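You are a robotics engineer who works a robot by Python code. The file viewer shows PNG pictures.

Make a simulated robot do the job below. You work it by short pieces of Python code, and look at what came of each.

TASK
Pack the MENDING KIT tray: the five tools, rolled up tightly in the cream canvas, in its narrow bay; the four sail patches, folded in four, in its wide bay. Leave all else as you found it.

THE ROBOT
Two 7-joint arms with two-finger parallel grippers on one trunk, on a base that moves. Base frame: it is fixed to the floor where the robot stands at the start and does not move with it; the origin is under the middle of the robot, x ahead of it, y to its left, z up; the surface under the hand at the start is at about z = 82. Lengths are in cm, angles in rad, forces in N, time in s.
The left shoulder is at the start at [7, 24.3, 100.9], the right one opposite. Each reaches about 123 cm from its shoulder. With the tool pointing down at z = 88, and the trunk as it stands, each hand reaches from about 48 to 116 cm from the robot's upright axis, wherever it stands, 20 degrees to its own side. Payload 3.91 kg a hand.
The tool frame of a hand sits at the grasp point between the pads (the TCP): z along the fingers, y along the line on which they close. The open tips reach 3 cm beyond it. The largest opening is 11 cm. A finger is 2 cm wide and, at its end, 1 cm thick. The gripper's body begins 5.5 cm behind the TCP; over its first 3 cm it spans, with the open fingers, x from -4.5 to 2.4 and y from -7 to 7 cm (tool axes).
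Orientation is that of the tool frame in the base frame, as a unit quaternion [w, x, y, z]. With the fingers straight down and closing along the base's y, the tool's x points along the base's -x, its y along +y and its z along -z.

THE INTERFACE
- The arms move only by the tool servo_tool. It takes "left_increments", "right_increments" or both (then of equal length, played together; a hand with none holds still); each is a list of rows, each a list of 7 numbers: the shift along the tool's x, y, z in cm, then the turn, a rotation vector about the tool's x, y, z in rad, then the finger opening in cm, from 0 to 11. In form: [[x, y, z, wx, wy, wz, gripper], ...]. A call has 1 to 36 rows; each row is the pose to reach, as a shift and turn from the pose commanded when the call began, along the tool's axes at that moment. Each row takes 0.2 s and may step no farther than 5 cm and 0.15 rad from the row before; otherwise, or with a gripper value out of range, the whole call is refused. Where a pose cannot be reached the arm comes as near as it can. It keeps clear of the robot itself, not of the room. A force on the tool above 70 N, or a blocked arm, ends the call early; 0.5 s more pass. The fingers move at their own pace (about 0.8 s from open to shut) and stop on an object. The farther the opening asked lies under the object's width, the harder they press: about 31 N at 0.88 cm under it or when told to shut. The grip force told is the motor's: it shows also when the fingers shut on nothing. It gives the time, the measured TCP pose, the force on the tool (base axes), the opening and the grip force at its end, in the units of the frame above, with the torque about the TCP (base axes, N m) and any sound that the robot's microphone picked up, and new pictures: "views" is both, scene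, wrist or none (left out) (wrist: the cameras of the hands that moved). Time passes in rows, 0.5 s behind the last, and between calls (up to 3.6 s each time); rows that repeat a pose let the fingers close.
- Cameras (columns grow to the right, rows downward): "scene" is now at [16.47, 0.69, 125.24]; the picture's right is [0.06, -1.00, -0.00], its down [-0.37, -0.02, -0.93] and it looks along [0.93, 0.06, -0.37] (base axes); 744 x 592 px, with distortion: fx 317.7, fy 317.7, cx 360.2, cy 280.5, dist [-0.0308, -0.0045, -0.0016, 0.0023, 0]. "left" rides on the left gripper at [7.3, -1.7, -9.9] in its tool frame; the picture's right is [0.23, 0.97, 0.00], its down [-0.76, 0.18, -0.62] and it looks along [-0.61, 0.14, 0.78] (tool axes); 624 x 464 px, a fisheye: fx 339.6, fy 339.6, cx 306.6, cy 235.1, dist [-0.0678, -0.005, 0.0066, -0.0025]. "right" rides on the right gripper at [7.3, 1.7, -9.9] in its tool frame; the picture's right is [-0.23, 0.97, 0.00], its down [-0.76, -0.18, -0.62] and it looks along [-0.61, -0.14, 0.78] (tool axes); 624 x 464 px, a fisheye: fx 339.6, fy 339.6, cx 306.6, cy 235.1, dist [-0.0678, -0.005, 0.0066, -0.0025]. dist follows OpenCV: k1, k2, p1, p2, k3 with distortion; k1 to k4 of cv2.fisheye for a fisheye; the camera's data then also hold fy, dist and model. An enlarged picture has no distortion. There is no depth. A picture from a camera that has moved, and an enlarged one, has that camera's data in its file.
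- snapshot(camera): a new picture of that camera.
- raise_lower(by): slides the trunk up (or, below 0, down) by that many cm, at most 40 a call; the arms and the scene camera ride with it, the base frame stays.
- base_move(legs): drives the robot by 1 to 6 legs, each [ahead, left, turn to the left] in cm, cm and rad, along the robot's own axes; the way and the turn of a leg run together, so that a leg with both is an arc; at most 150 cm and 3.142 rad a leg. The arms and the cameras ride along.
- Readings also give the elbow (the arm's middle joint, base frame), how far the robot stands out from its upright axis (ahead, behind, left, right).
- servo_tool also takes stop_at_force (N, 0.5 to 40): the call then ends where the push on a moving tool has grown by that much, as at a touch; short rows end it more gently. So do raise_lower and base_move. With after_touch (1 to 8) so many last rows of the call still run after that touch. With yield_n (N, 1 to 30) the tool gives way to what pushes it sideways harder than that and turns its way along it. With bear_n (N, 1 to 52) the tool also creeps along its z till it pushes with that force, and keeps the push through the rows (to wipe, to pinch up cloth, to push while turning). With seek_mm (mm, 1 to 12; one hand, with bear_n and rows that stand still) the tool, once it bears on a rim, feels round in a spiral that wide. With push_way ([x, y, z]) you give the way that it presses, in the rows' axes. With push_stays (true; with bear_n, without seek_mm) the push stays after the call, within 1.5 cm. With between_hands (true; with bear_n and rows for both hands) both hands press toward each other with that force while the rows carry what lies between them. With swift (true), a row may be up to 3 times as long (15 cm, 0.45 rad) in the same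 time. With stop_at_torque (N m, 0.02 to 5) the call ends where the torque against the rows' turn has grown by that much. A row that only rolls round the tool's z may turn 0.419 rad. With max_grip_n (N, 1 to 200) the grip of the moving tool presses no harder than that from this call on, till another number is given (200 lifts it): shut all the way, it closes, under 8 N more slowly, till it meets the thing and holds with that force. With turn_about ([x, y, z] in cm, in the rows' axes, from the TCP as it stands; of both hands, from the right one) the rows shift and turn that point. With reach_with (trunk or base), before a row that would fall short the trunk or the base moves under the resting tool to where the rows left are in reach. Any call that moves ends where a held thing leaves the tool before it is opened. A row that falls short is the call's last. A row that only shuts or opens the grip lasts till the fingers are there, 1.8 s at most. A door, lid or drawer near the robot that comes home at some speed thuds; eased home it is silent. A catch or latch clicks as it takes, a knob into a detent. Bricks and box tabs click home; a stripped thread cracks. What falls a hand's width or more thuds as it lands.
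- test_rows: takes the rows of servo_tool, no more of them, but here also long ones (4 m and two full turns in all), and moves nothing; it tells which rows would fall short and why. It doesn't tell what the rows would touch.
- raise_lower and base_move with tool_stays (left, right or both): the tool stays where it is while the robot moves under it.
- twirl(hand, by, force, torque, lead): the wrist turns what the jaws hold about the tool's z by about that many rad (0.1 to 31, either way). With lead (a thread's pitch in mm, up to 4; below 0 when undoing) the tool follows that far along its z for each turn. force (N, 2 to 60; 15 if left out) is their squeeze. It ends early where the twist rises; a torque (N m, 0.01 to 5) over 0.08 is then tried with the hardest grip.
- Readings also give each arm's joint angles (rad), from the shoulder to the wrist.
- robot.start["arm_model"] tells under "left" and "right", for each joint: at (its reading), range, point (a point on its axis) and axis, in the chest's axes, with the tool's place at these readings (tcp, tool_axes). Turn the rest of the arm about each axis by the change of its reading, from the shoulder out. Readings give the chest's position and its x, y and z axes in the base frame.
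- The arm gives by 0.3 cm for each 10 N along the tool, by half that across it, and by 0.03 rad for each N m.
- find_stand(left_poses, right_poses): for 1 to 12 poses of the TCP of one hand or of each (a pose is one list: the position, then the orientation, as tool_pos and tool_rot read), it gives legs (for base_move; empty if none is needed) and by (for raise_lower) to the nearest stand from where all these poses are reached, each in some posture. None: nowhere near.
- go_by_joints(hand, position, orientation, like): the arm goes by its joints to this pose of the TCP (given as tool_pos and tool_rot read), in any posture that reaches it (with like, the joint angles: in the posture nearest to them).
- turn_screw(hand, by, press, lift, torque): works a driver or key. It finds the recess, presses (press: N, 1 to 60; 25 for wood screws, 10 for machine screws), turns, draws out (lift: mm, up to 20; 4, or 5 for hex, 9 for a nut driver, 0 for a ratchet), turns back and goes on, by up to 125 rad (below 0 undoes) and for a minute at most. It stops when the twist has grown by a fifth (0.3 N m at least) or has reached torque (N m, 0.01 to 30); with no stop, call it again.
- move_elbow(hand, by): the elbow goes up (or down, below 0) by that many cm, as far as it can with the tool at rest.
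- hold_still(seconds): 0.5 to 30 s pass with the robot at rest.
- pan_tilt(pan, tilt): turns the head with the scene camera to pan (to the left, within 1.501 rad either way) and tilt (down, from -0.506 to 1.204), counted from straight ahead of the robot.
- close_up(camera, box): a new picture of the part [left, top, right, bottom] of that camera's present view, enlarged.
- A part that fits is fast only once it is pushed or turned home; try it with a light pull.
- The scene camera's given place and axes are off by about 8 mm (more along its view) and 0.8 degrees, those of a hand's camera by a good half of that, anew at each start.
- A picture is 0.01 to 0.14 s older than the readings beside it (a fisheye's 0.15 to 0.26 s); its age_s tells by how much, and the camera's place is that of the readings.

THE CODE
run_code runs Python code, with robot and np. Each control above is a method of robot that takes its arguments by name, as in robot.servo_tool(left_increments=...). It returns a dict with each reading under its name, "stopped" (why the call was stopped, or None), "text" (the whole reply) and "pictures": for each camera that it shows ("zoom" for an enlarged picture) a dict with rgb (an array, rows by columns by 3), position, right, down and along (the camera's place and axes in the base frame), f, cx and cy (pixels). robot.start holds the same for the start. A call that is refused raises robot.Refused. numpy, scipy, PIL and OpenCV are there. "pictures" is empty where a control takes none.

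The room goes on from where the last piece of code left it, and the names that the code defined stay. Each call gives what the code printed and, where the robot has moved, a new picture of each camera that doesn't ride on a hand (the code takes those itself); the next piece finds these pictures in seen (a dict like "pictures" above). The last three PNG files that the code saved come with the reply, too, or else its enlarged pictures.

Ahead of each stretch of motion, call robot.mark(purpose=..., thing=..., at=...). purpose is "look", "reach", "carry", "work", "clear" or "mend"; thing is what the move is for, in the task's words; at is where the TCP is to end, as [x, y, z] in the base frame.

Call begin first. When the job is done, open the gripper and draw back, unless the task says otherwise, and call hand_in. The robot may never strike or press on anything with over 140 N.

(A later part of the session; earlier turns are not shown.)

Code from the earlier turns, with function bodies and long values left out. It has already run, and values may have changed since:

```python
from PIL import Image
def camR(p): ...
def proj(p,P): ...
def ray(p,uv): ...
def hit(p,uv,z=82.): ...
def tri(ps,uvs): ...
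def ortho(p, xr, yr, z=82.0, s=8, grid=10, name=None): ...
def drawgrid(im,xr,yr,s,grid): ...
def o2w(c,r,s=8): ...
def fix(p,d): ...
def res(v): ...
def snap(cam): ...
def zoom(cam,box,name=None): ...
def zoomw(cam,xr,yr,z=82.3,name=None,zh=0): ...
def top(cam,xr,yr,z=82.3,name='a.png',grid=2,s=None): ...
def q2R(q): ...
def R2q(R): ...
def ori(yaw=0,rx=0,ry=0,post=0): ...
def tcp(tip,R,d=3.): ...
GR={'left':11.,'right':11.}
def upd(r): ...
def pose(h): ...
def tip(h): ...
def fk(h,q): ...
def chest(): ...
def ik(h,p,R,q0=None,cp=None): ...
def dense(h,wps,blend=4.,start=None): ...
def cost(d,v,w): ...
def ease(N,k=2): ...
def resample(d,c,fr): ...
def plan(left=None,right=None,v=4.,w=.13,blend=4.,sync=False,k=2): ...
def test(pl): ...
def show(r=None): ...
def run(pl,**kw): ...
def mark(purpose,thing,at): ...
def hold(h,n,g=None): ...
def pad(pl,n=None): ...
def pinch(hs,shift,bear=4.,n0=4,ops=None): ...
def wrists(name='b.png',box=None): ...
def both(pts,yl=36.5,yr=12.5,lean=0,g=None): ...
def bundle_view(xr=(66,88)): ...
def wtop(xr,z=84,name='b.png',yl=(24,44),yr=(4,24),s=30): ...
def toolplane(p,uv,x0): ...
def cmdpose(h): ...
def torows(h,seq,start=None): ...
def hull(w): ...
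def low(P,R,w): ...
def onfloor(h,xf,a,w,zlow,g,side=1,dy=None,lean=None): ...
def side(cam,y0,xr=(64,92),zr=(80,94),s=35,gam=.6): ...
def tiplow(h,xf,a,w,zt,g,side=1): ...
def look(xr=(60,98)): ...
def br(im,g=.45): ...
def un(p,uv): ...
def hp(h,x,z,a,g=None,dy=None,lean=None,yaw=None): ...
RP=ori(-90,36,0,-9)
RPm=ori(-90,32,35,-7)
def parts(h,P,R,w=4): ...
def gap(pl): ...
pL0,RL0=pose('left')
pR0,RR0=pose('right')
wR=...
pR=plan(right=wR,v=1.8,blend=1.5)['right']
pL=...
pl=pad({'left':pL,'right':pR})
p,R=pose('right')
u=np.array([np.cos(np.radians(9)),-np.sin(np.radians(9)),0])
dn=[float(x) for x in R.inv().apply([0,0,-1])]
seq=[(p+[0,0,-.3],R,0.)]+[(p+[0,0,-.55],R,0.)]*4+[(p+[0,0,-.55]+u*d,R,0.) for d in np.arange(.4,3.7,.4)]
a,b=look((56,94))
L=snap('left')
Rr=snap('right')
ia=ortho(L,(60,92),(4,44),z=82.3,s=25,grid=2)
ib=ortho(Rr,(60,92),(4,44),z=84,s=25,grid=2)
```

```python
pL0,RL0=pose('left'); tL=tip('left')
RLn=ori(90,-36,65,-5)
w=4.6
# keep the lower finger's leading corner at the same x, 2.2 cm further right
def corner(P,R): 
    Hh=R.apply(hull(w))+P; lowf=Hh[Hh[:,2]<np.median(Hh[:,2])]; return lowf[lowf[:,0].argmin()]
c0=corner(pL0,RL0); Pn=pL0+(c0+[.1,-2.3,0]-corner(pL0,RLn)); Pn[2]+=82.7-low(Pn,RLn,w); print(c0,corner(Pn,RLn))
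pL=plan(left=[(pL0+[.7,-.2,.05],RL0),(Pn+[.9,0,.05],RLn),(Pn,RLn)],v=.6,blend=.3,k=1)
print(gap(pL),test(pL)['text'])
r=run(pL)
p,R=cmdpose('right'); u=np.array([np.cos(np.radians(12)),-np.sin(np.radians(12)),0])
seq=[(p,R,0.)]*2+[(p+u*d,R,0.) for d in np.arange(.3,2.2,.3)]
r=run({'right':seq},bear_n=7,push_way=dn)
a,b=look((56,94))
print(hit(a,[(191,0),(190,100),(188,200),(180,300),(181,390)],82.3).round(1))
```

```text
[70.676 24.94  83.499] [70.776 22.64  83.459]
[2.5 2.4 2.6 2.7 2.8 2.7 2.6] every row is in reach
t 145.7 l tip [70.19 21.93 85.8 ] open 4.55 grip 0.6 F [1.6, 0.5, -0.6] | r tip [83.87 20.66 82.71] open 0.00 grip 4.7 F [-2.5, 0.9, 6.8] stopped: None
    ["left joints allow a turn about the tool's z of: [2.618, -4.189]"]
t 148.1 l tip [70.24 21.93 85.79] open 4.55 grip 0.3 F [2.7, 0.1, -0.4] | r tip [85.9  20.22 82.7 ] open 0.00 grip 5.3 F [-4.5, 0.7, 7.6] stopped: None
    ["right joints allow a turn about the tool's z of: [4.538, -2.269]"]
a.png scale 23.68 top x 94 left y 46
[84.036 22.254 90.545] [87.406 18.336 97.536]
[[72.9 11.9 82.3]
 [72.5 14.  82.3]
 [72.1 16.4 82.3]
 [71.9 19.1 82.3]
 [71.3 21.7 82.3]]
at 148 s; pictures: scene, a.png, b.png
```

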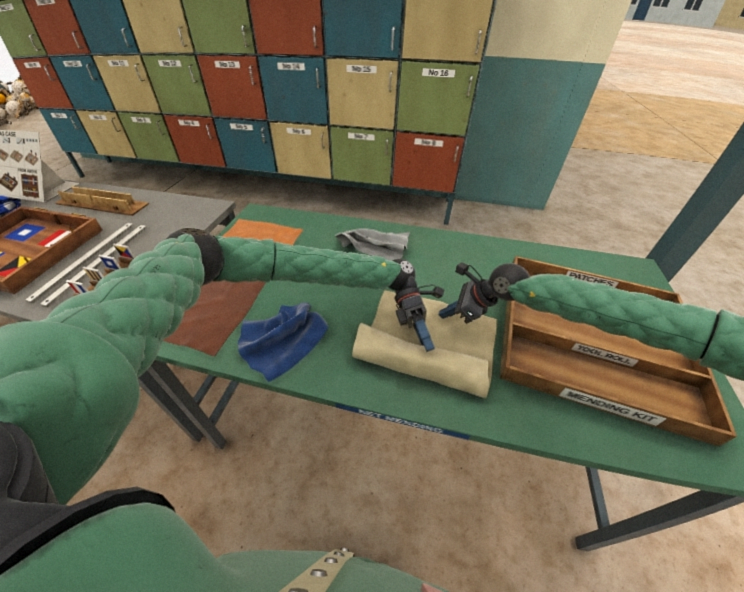

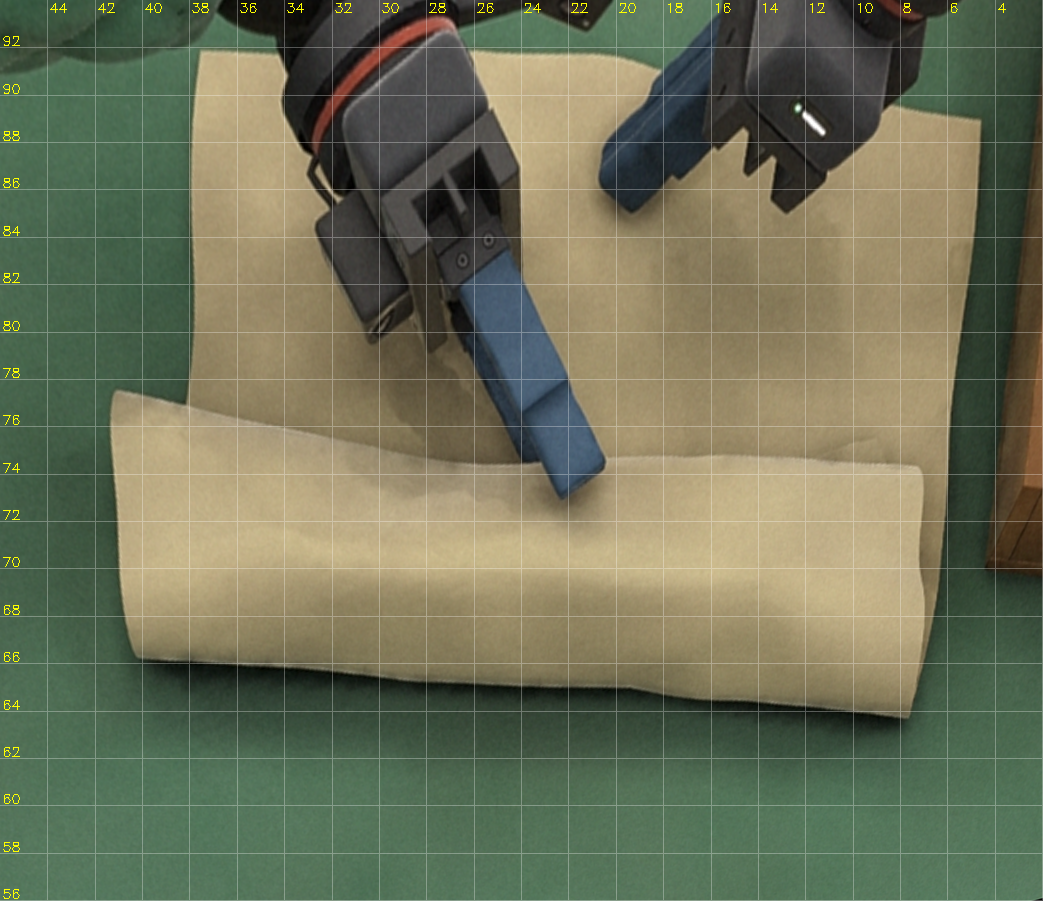

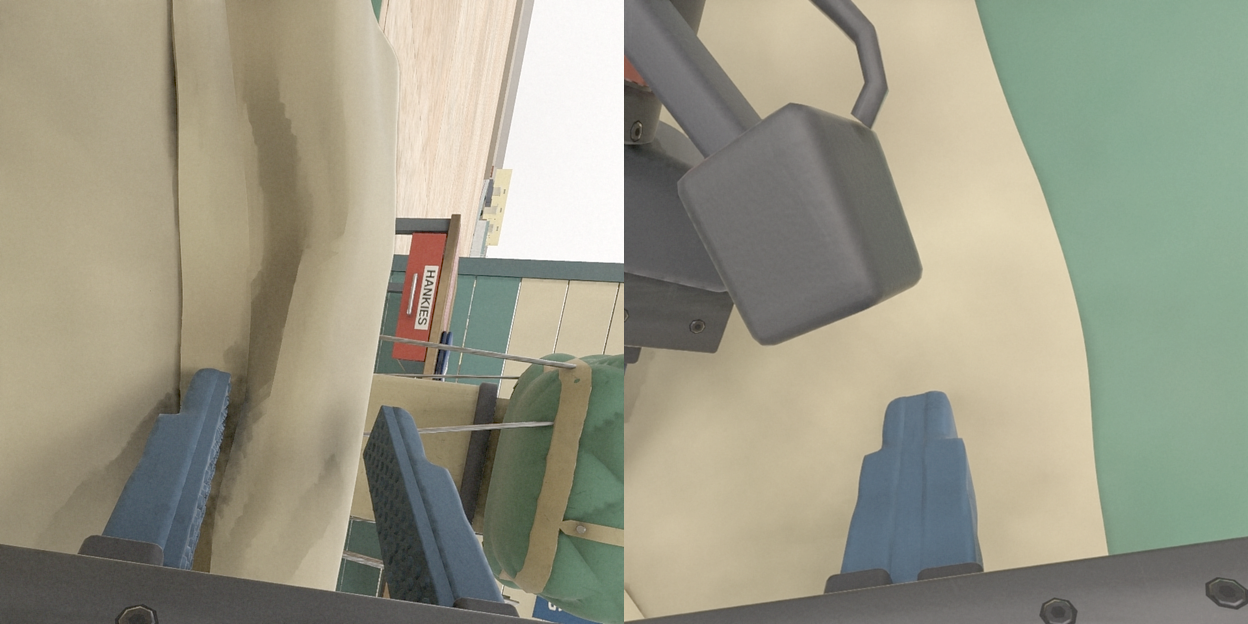

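```python
p,R=cmdpose('right'); u=np.array([np.cos(np.radians(4)),-np.sin(np.radians(4)),0])
seq=[(p,R,0.)]*1+[(p+u*d,R,0.) for d in np.arange(.3,1.9,.3)]
r=run({'right':seq},bear_n=7,push_way=dn)
a,b=look((56,96))
```

```text
t 149.9 l tip [70.29 21.96 85.8 ] open 4.55 grip 0.3 F [4.0, 0.3, 0.4] | r tip [87.6  20.06 82.71] open 0.00 grip 5.4 F [-5.4, 1.1, 7.8] stopped: None
    ["right joints allow a turn about the tool's z of: [3.665, -2.269]"]
a.png scale 22.5 top x 96 left y 46
[84.076 22.284 90.565] [89.136 18.186 97.536]
at 150 s; pictures: scene, a.png, b.png
```

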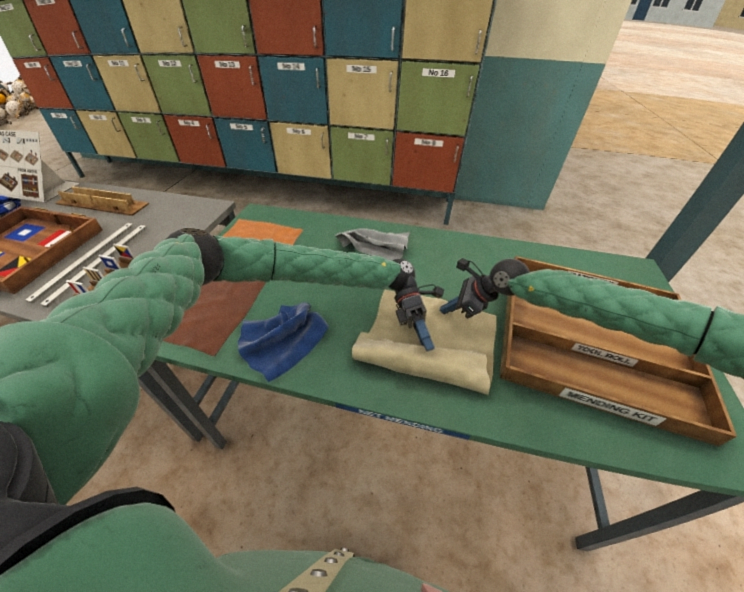

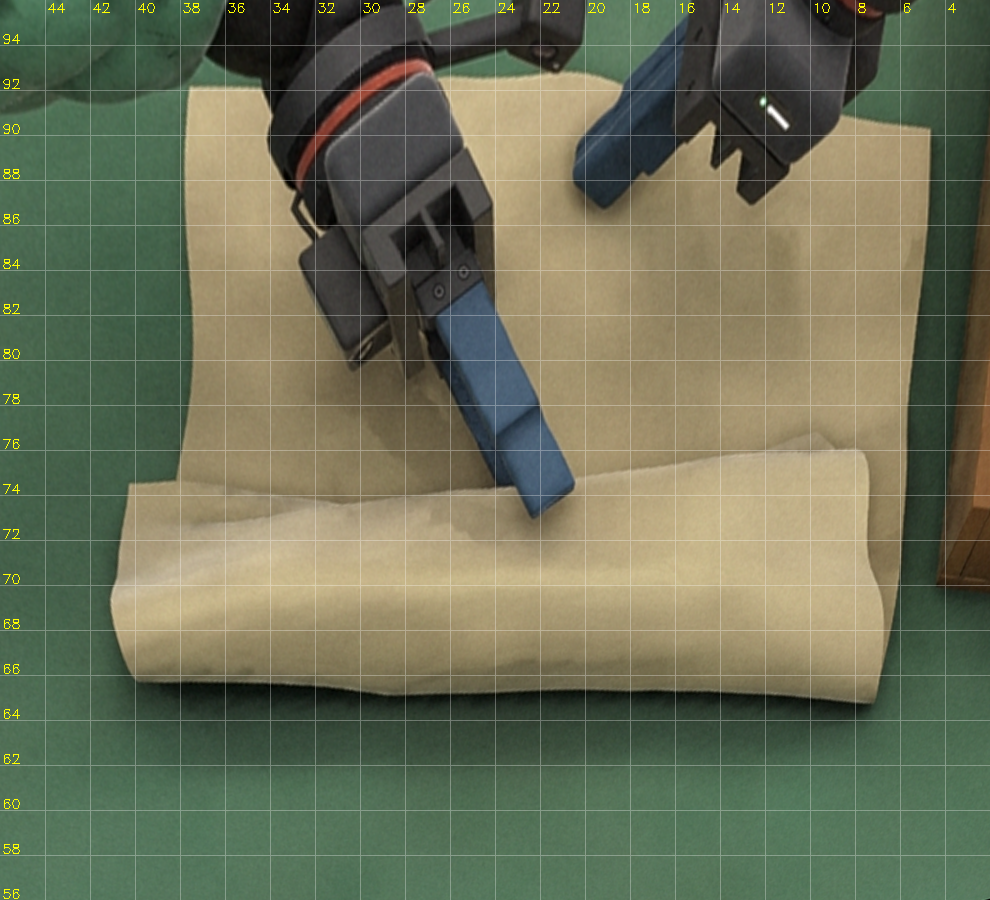

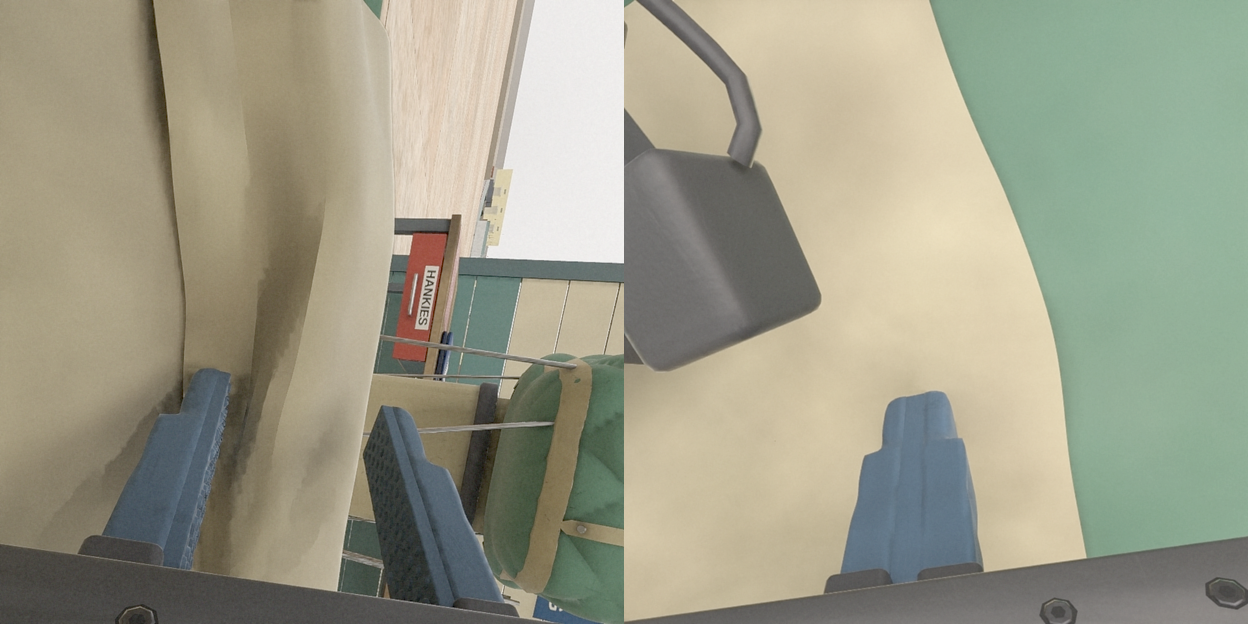

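```python
mark('reach','far edge of the cream canvas',[89.5,21.5,88])
pL0,RL0=pose('left'); pR0,RR0=cmdpose('right')
EL=ori(90,0,0,-1); ER=ori(-90,0,0,-5)
wL=[(pL0+RL0.apply([0,0,-4])+[0,0,.3],RL0,4.6),(tcp([83,30,88],ori(90,-20,35,-3)),ori(90,-20,35,-3),3.4),(tcp([89.8,33.5,88],EL),EL,3.4),(tcp([89.8,33.5,85],EL),EL)]
wR=[(pR0+[0,-.5,2.5],RR0,0.),(tcp([88.3,10.5,87],ori(-90,14,0,-6)),ori(-90,14,0,-6),3.4),(tcp([88.4,9.5,86],ER),ER),(tcp([88.4,9.5,85],ER),ER)]
pl=plan(left=wL,right=wR,v=2.2,blend=1.5,sync=True); print(gap(pl),test(pl)['text'])
r=run(pl)
top('scene',(58,98),(2,46),z=82.15,name='a.png'); wtop((62,98),z=82.15,yl=(22,44),yr=(0,22),s=25)
```

```text
[3.  3.8 5.3 6.4 6.5 7.  7.9 8.7 8.4 7.9 7.4 6.9 6.4 6.  6.1 6.1] every row is in reach
t 153.9 l tip [89.83 33.51 85.03] open 3.35 grip 0.1 F [-0.1, -0.5, 0.0] | r tip [88.44  9.48 85.01] open 3.41 grip 0.0 F [0.3, 0.2, 0.9] stopped: None
    ["left joints allow a turn about the tool's z of: [2.443, -3.491]", "right joints allow a turn about the tool's z of: [3.491, -2.443]"]
a.png scale 22.5 top x 98 left y 46
at 154 s; pictures: scene, a.png, b.png
```

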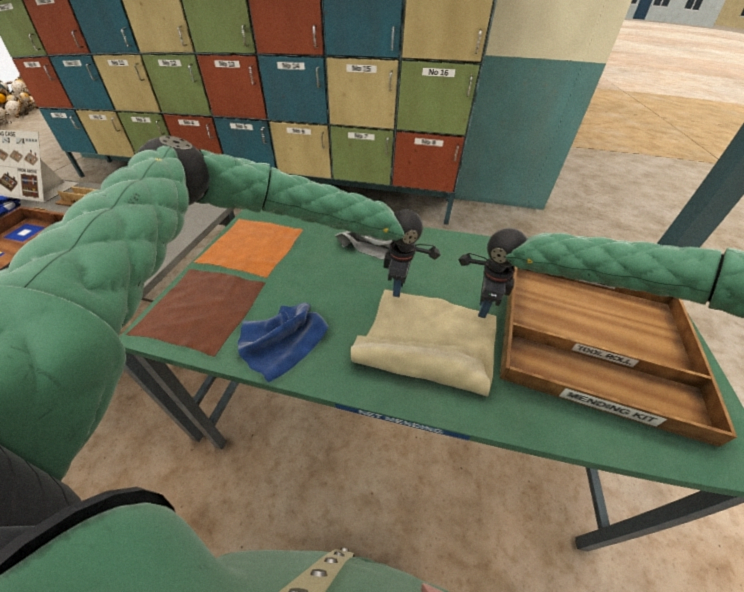

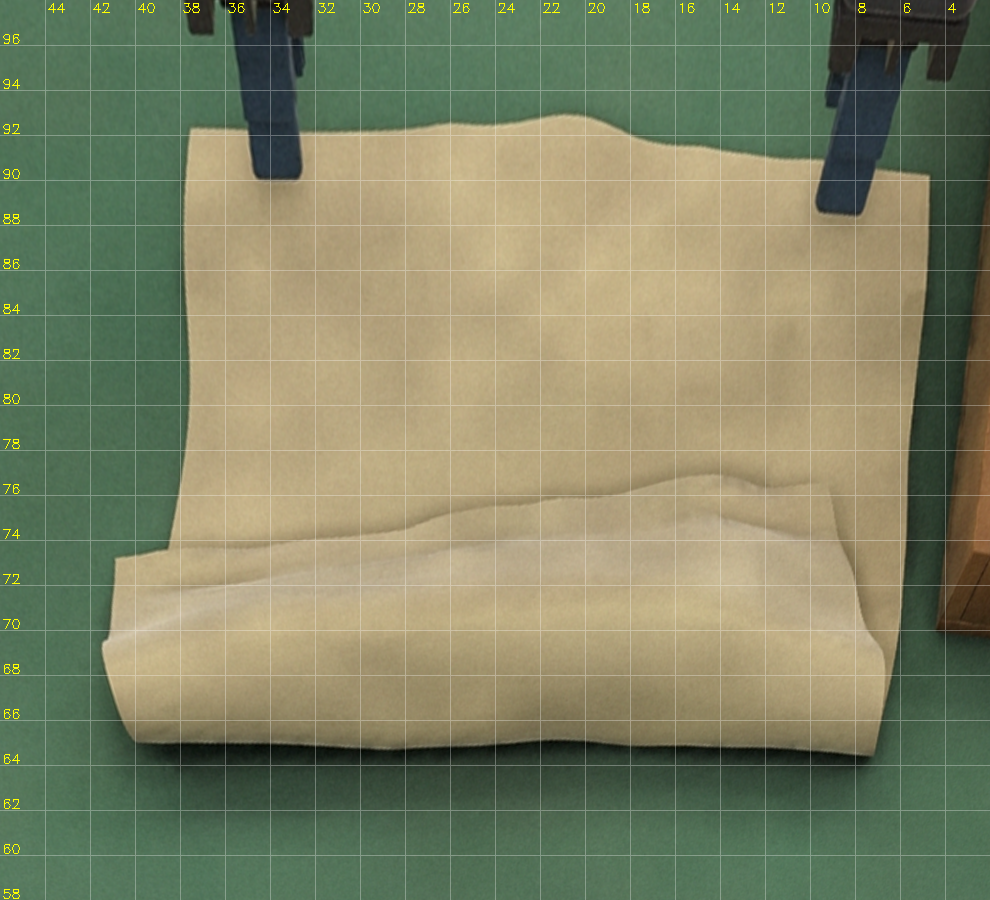

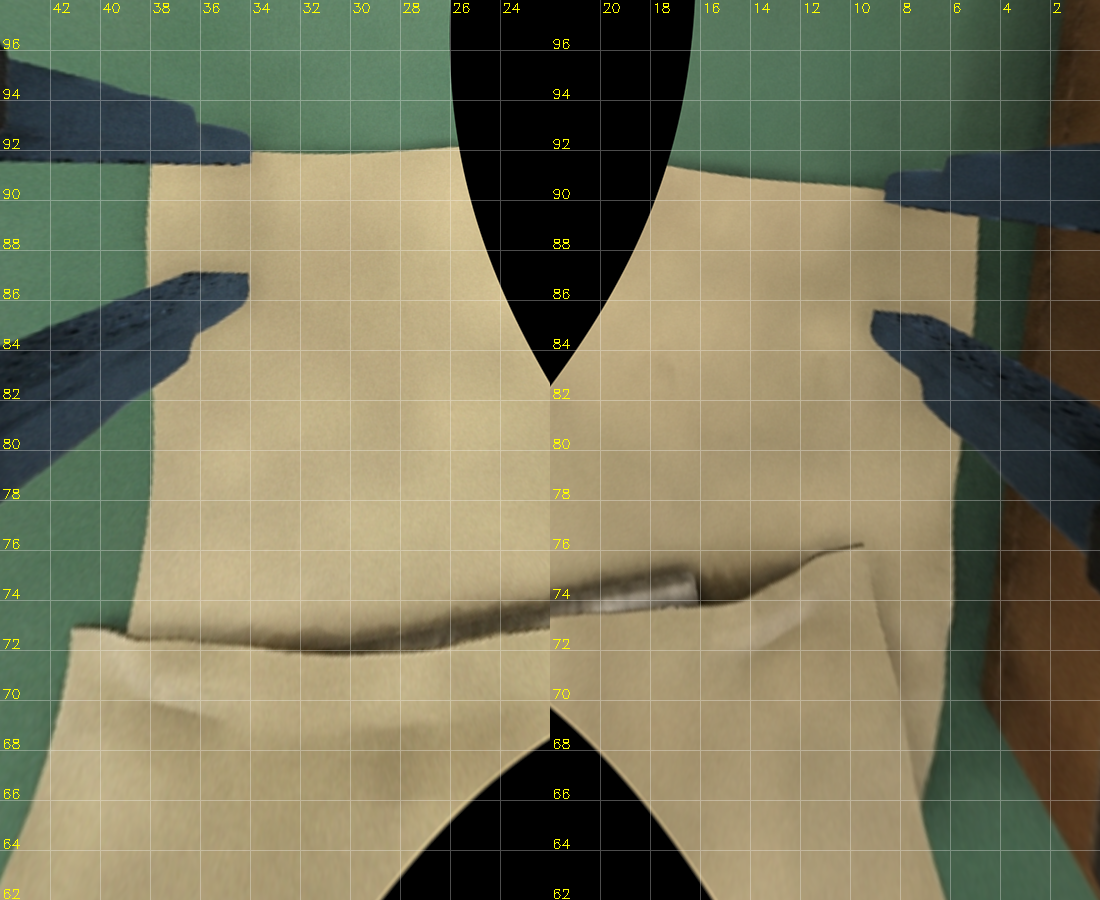

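```python
mark('mend','gauge that slumped forward in the canvas wrap',[69.1,24,85.4])
RS=ori(-90,0,0,2)
pl=plan(right=[(tcp([84,12,90],ER),ER,11.),(tcp([69.1,24,90.5],RS),RS),(tcp([69.1,24,87.3],RS),RS)],v=3,blend=2.5); print(gap(pl),test(pl)['text'])
r=run(pl)
p=snap('right'); Image.fromarray(br(p['rgb'],.8)).resize((936,696)).save('c.png')
ortho(p,(58,82),(8,36),z=83.5,s=32,grid=2,name='b.png'); print(p['position'])
```

```text
[ 5.8  5.3  4.4  4.3  5.6  6.4  6.6  7.8  9.8 10.1 10.3 10.3] every row is in reach
t 156.8 l tip [89.83 33.58 85.03] open 3.35 grip 0.0 F [-0.3, -0.2, 0.3] | r tip [69.09 24.04 87.32] open 10.97 grip 0.1 F [0.3, 0.1, 0.7] stopped: None
    ["right joints allow a turn about the tool's z of: [3.142, -2.967]"]
[ 70.602  31.637 100.234]
at 157 s; pictures: scene, c.png, b.png
```

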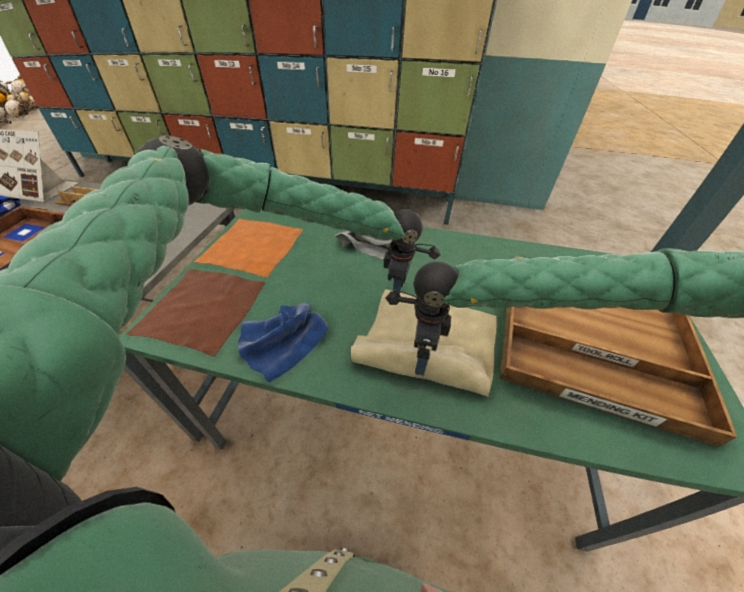

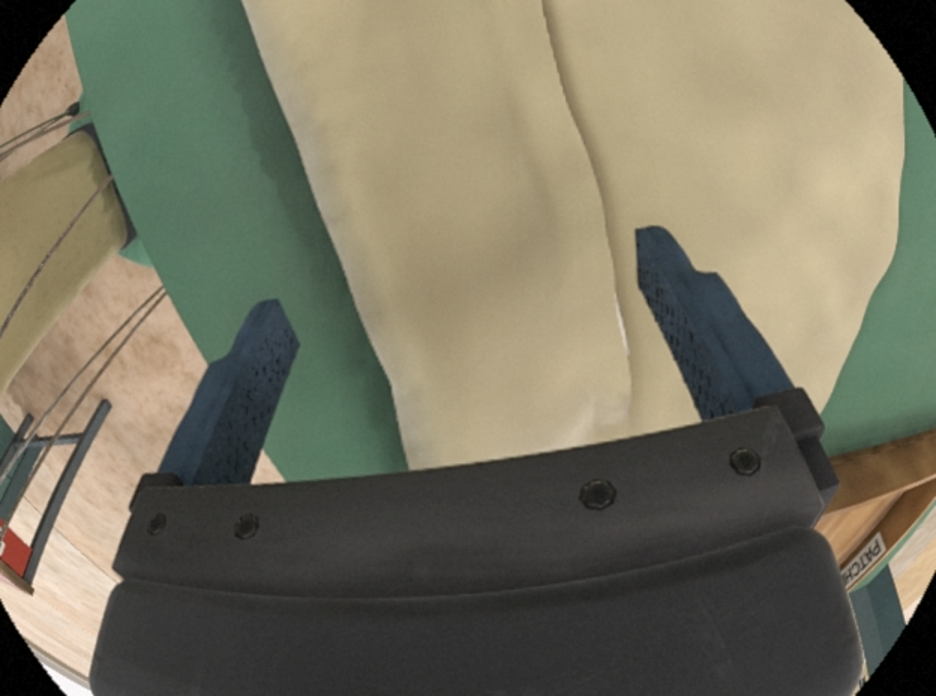

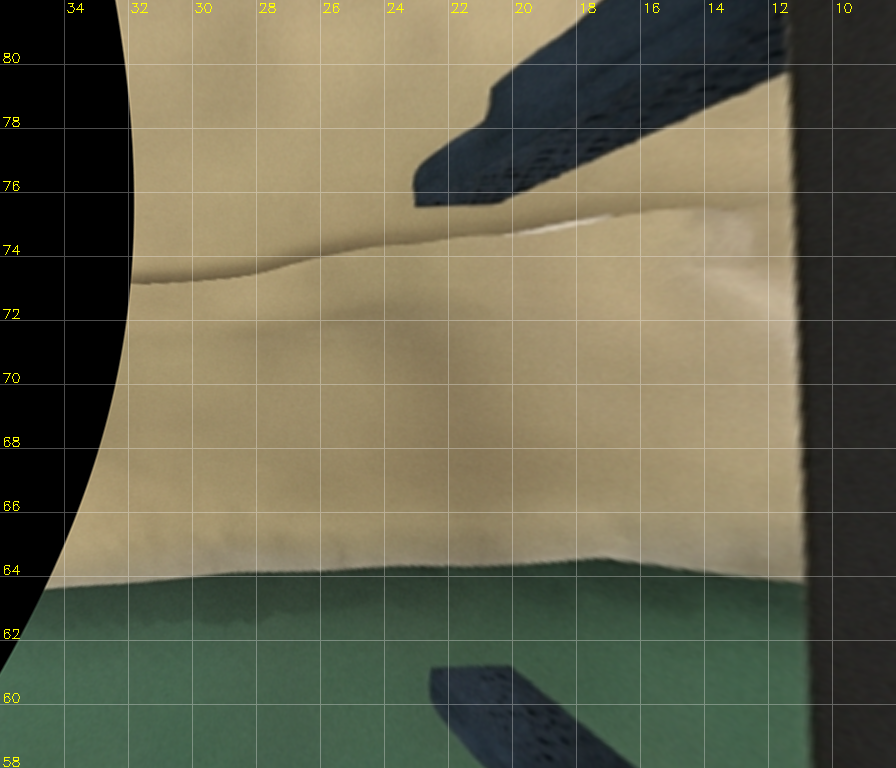

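```python
RS=ori(-90,0,0,3)
pl=plan(right=[(tcp([69.55,23.3,86],RS),RS),(tcp([69.55,23.3,82.4],RS),RS)],v=1.,blend=1,k=1); r=run(pl,stop_at_force=5)
if not r['stopped']:
    P=tcp([69.55,23.3,82.4],RS)
    r=run({'right':[(P+[-(11-g)*.4,0,0],RS,g) for g in(10.2,9.4,8.6,7.8,7.8)]},max_grip_n=8)
p=snap('right'); Image.fromarray(br(p['rgb'],.8)).resize((936,696)).save('c.png')
ortho(p,(58,82),(8,36),z=83.5,s=32,grid=2,name='b.png'); print(p['position'])
top('scene',(58,98),(2,46),z=82.15,name='a.png');
```

```text
t 159.3 l tip [89.84 33.58 85.03] open 3.35 grip 0.1 F [-0.3, -0.3, 0.5] | r tip [69.52 23.33 82.42] open 10.97 grip 0.0 F [0.6, 0.3, 0.2] stopped: None
    ["right joints allow a turn about the tool's z of: [3.665, -2.967]"]
t 160.8 l tip [89.84 33.59 85.03] open 3.35 grip 0.2 F [-0.2, -0.6, 0.5] | r tip [68.29 23.29 82.37] open 9.18 grip 0.4 F [0.7, 0.2, 0.2] stopped: None
    ["right joints allow a turn about the tool's z of: [3.491, -2.967]"]
[69.68  30.817 95.374]
a.png scale 22.5 top x 98 left y 46
at 161 s; pictures: scene, c.png, b.png, a.png
```

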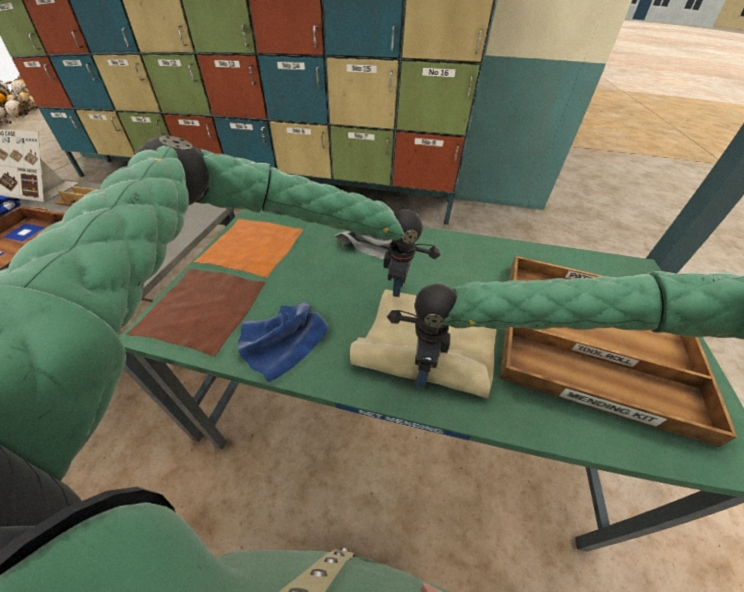

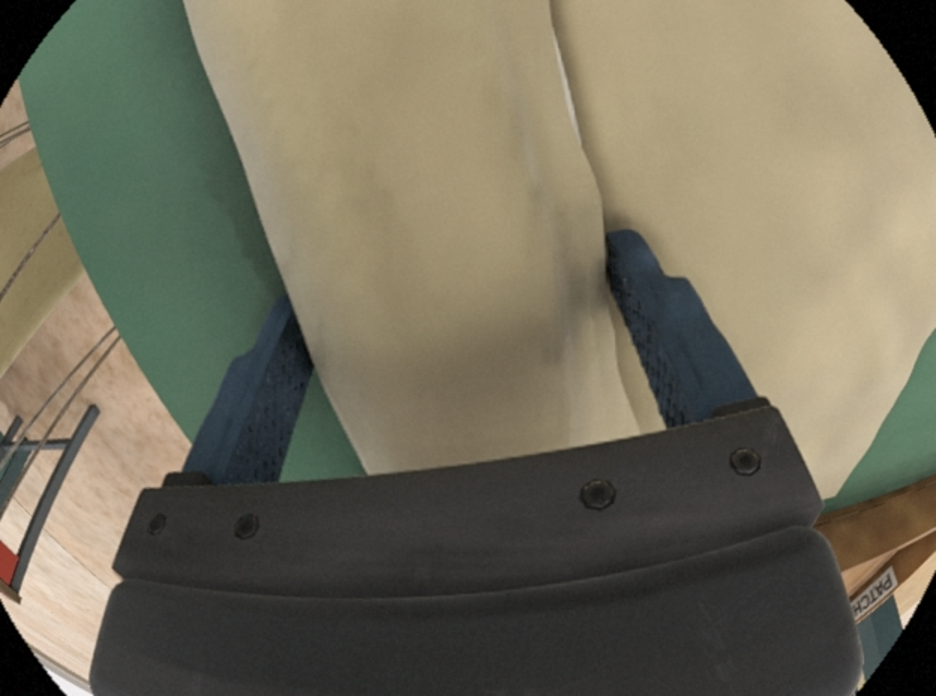

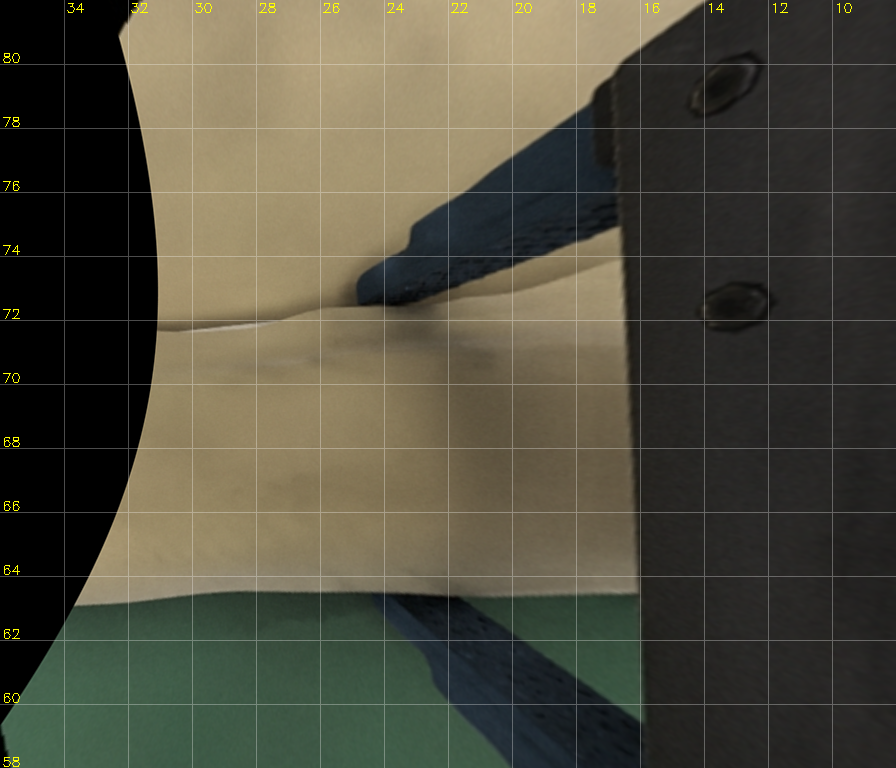

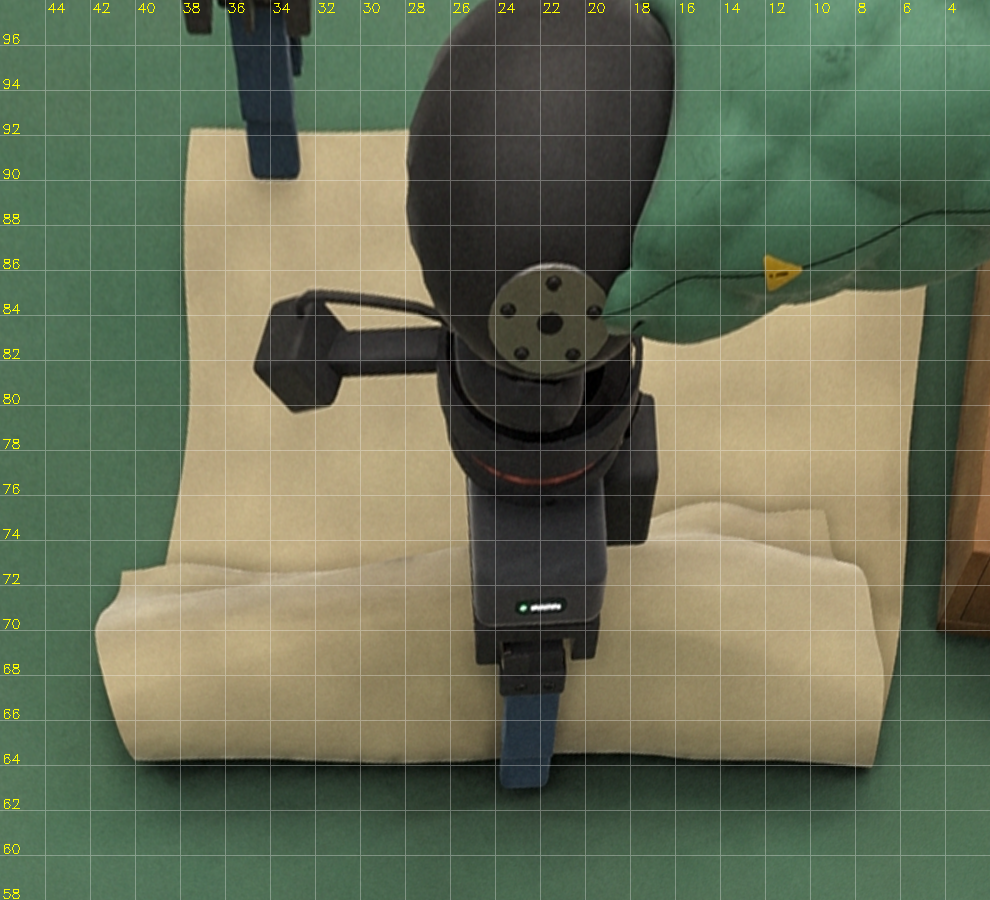

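```python
P=tcp([68.2,23.3,82.4],RS)
r=run({'right':[(P,RS,6.6)]*10},max_grip_n=9)
p=snap('right'); Image.fromarray(br(p['rgb'],.8)).resize((936,696)).save('c.png')
ortho(p,(58,82),(8,36),z=83.5,s=32,grid=2,name='b.png'); print(p['position'])
top('scene',(58,98),(2,46),z=82.15,name='a.png');
```

```text
t 164.6 l tip [89.84 33.59 85.03] open 3.35 grip 0.0 F [-0.1, -0.3, 0.3] | r tip [68.21 23.3  82.45] open 6.84 grip 6.8 F [0.1, 0.6, 1.5] stopped: None
    ['left_mean force: [-0.18, -0.41, 0.41]', 'right_mean force: [0.04, 0.48, 1.46]', "right joints allow a turn about the tool's z of: [3.491, -2.967]"]
[69.57  30.837 95.424]
a.png scale 22.5 top x 98 left y 46
at 165 s; pictures: scene, c.png, b.png, a.png
```

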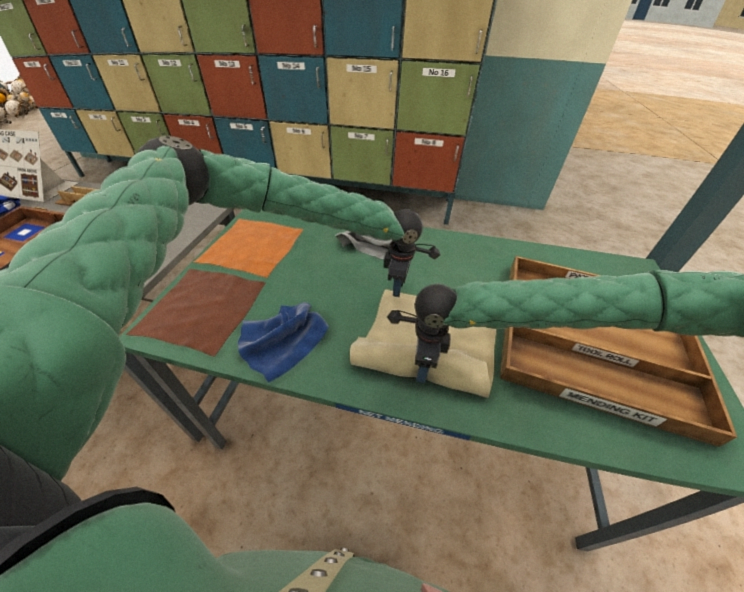

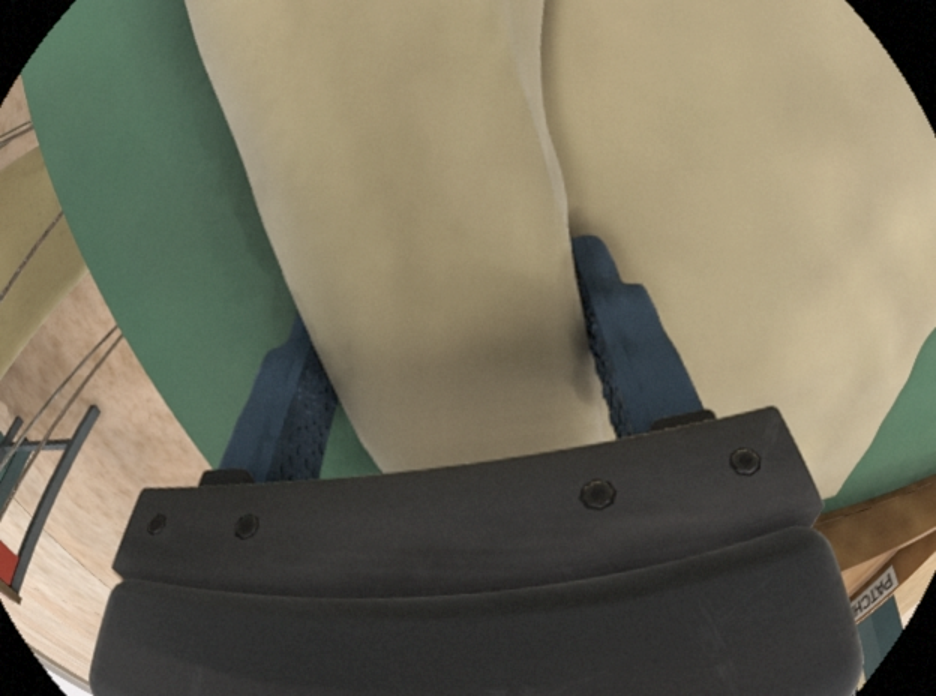

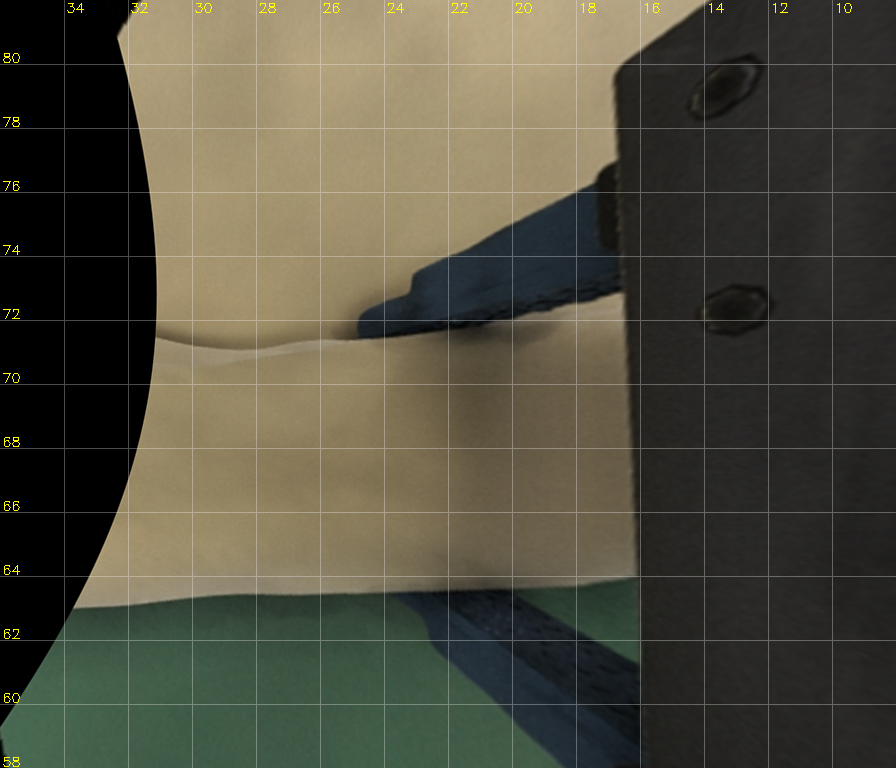

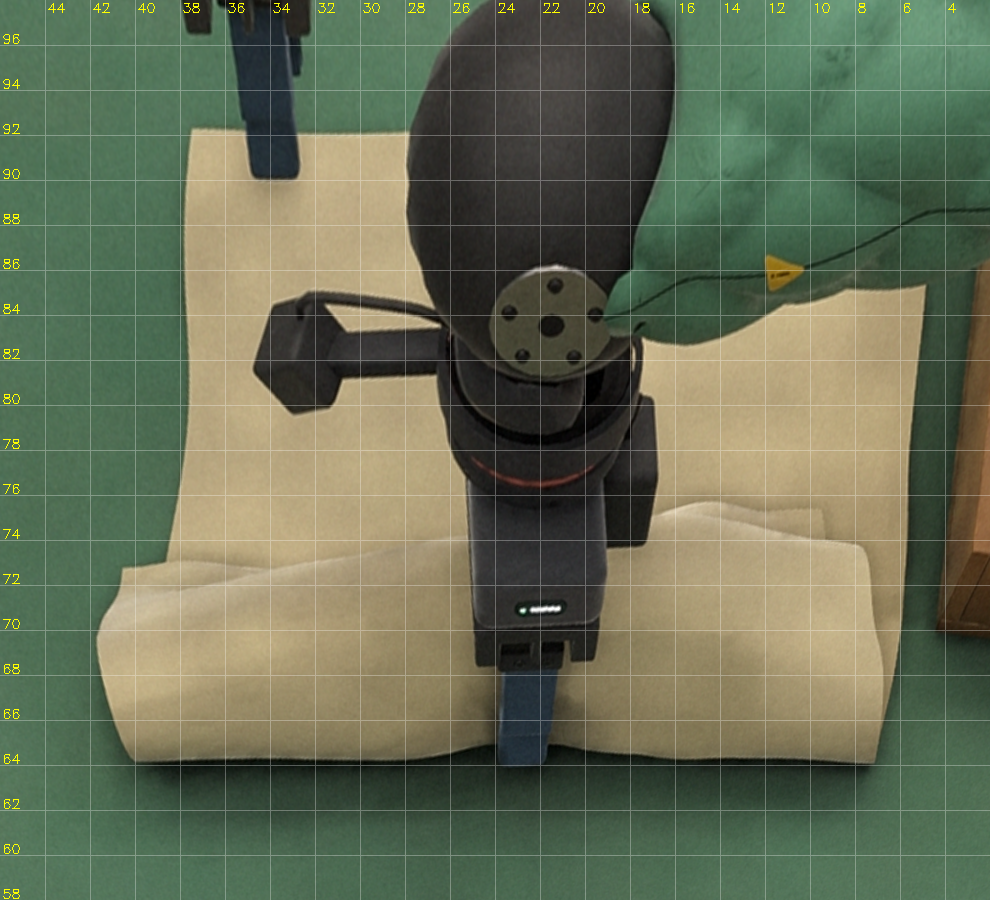

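```python
mark('reach','far edge of the cream canvas',[88.3,9.5,88])
P=tcp([68.2,23.3,82.45],RS)
pR=[(P,RS,7.6),(P,RS,8.6),(P,RS,9.2),(P,RS,9.2)]; GR['right']=9.2
pR+=plan(right=[(tcp([68.2,23.3,89.5],RS),RS),(tcp([74,16,90.5],ER),ER),(tcp([88.3,9.5,89],ER),ER,3.4),(tcp([88.3,9.5,84.5],ER),ER)],v=3,blend=2.5)['right']
print(gap({'right':pR}))
r=run({'right':pR},max_grip_n=200)
top('scene',(58,98),(2,46),z=82.15,name='a.png'); wtop((62,98),z=82.15,yl=(22,44),yr=(0,22),s=25)
```

```text
[12.  12.  12.  12.  12.  12.  12.  11.5 10.   9.3  9.1  7.5  5.6  4.9  5.6  6.2  6.2  6.2]
t 169.6 l tip [89.83 33.52 85.06] open 3.35 grip 0.0 F [0.0, -0.4, 0.4] | r tip [88.33  9.46 84.43] open 3.43 grip 0.1 F [-0.2, 0.3, 0.6] stopped: None
    ["right joints allow a turn about the tool's z of: [3.491, -2.443]"]
a.png scale 22.5 top x 98 left y 46
at 170 s; pictures: scene, a.png, b.png
```

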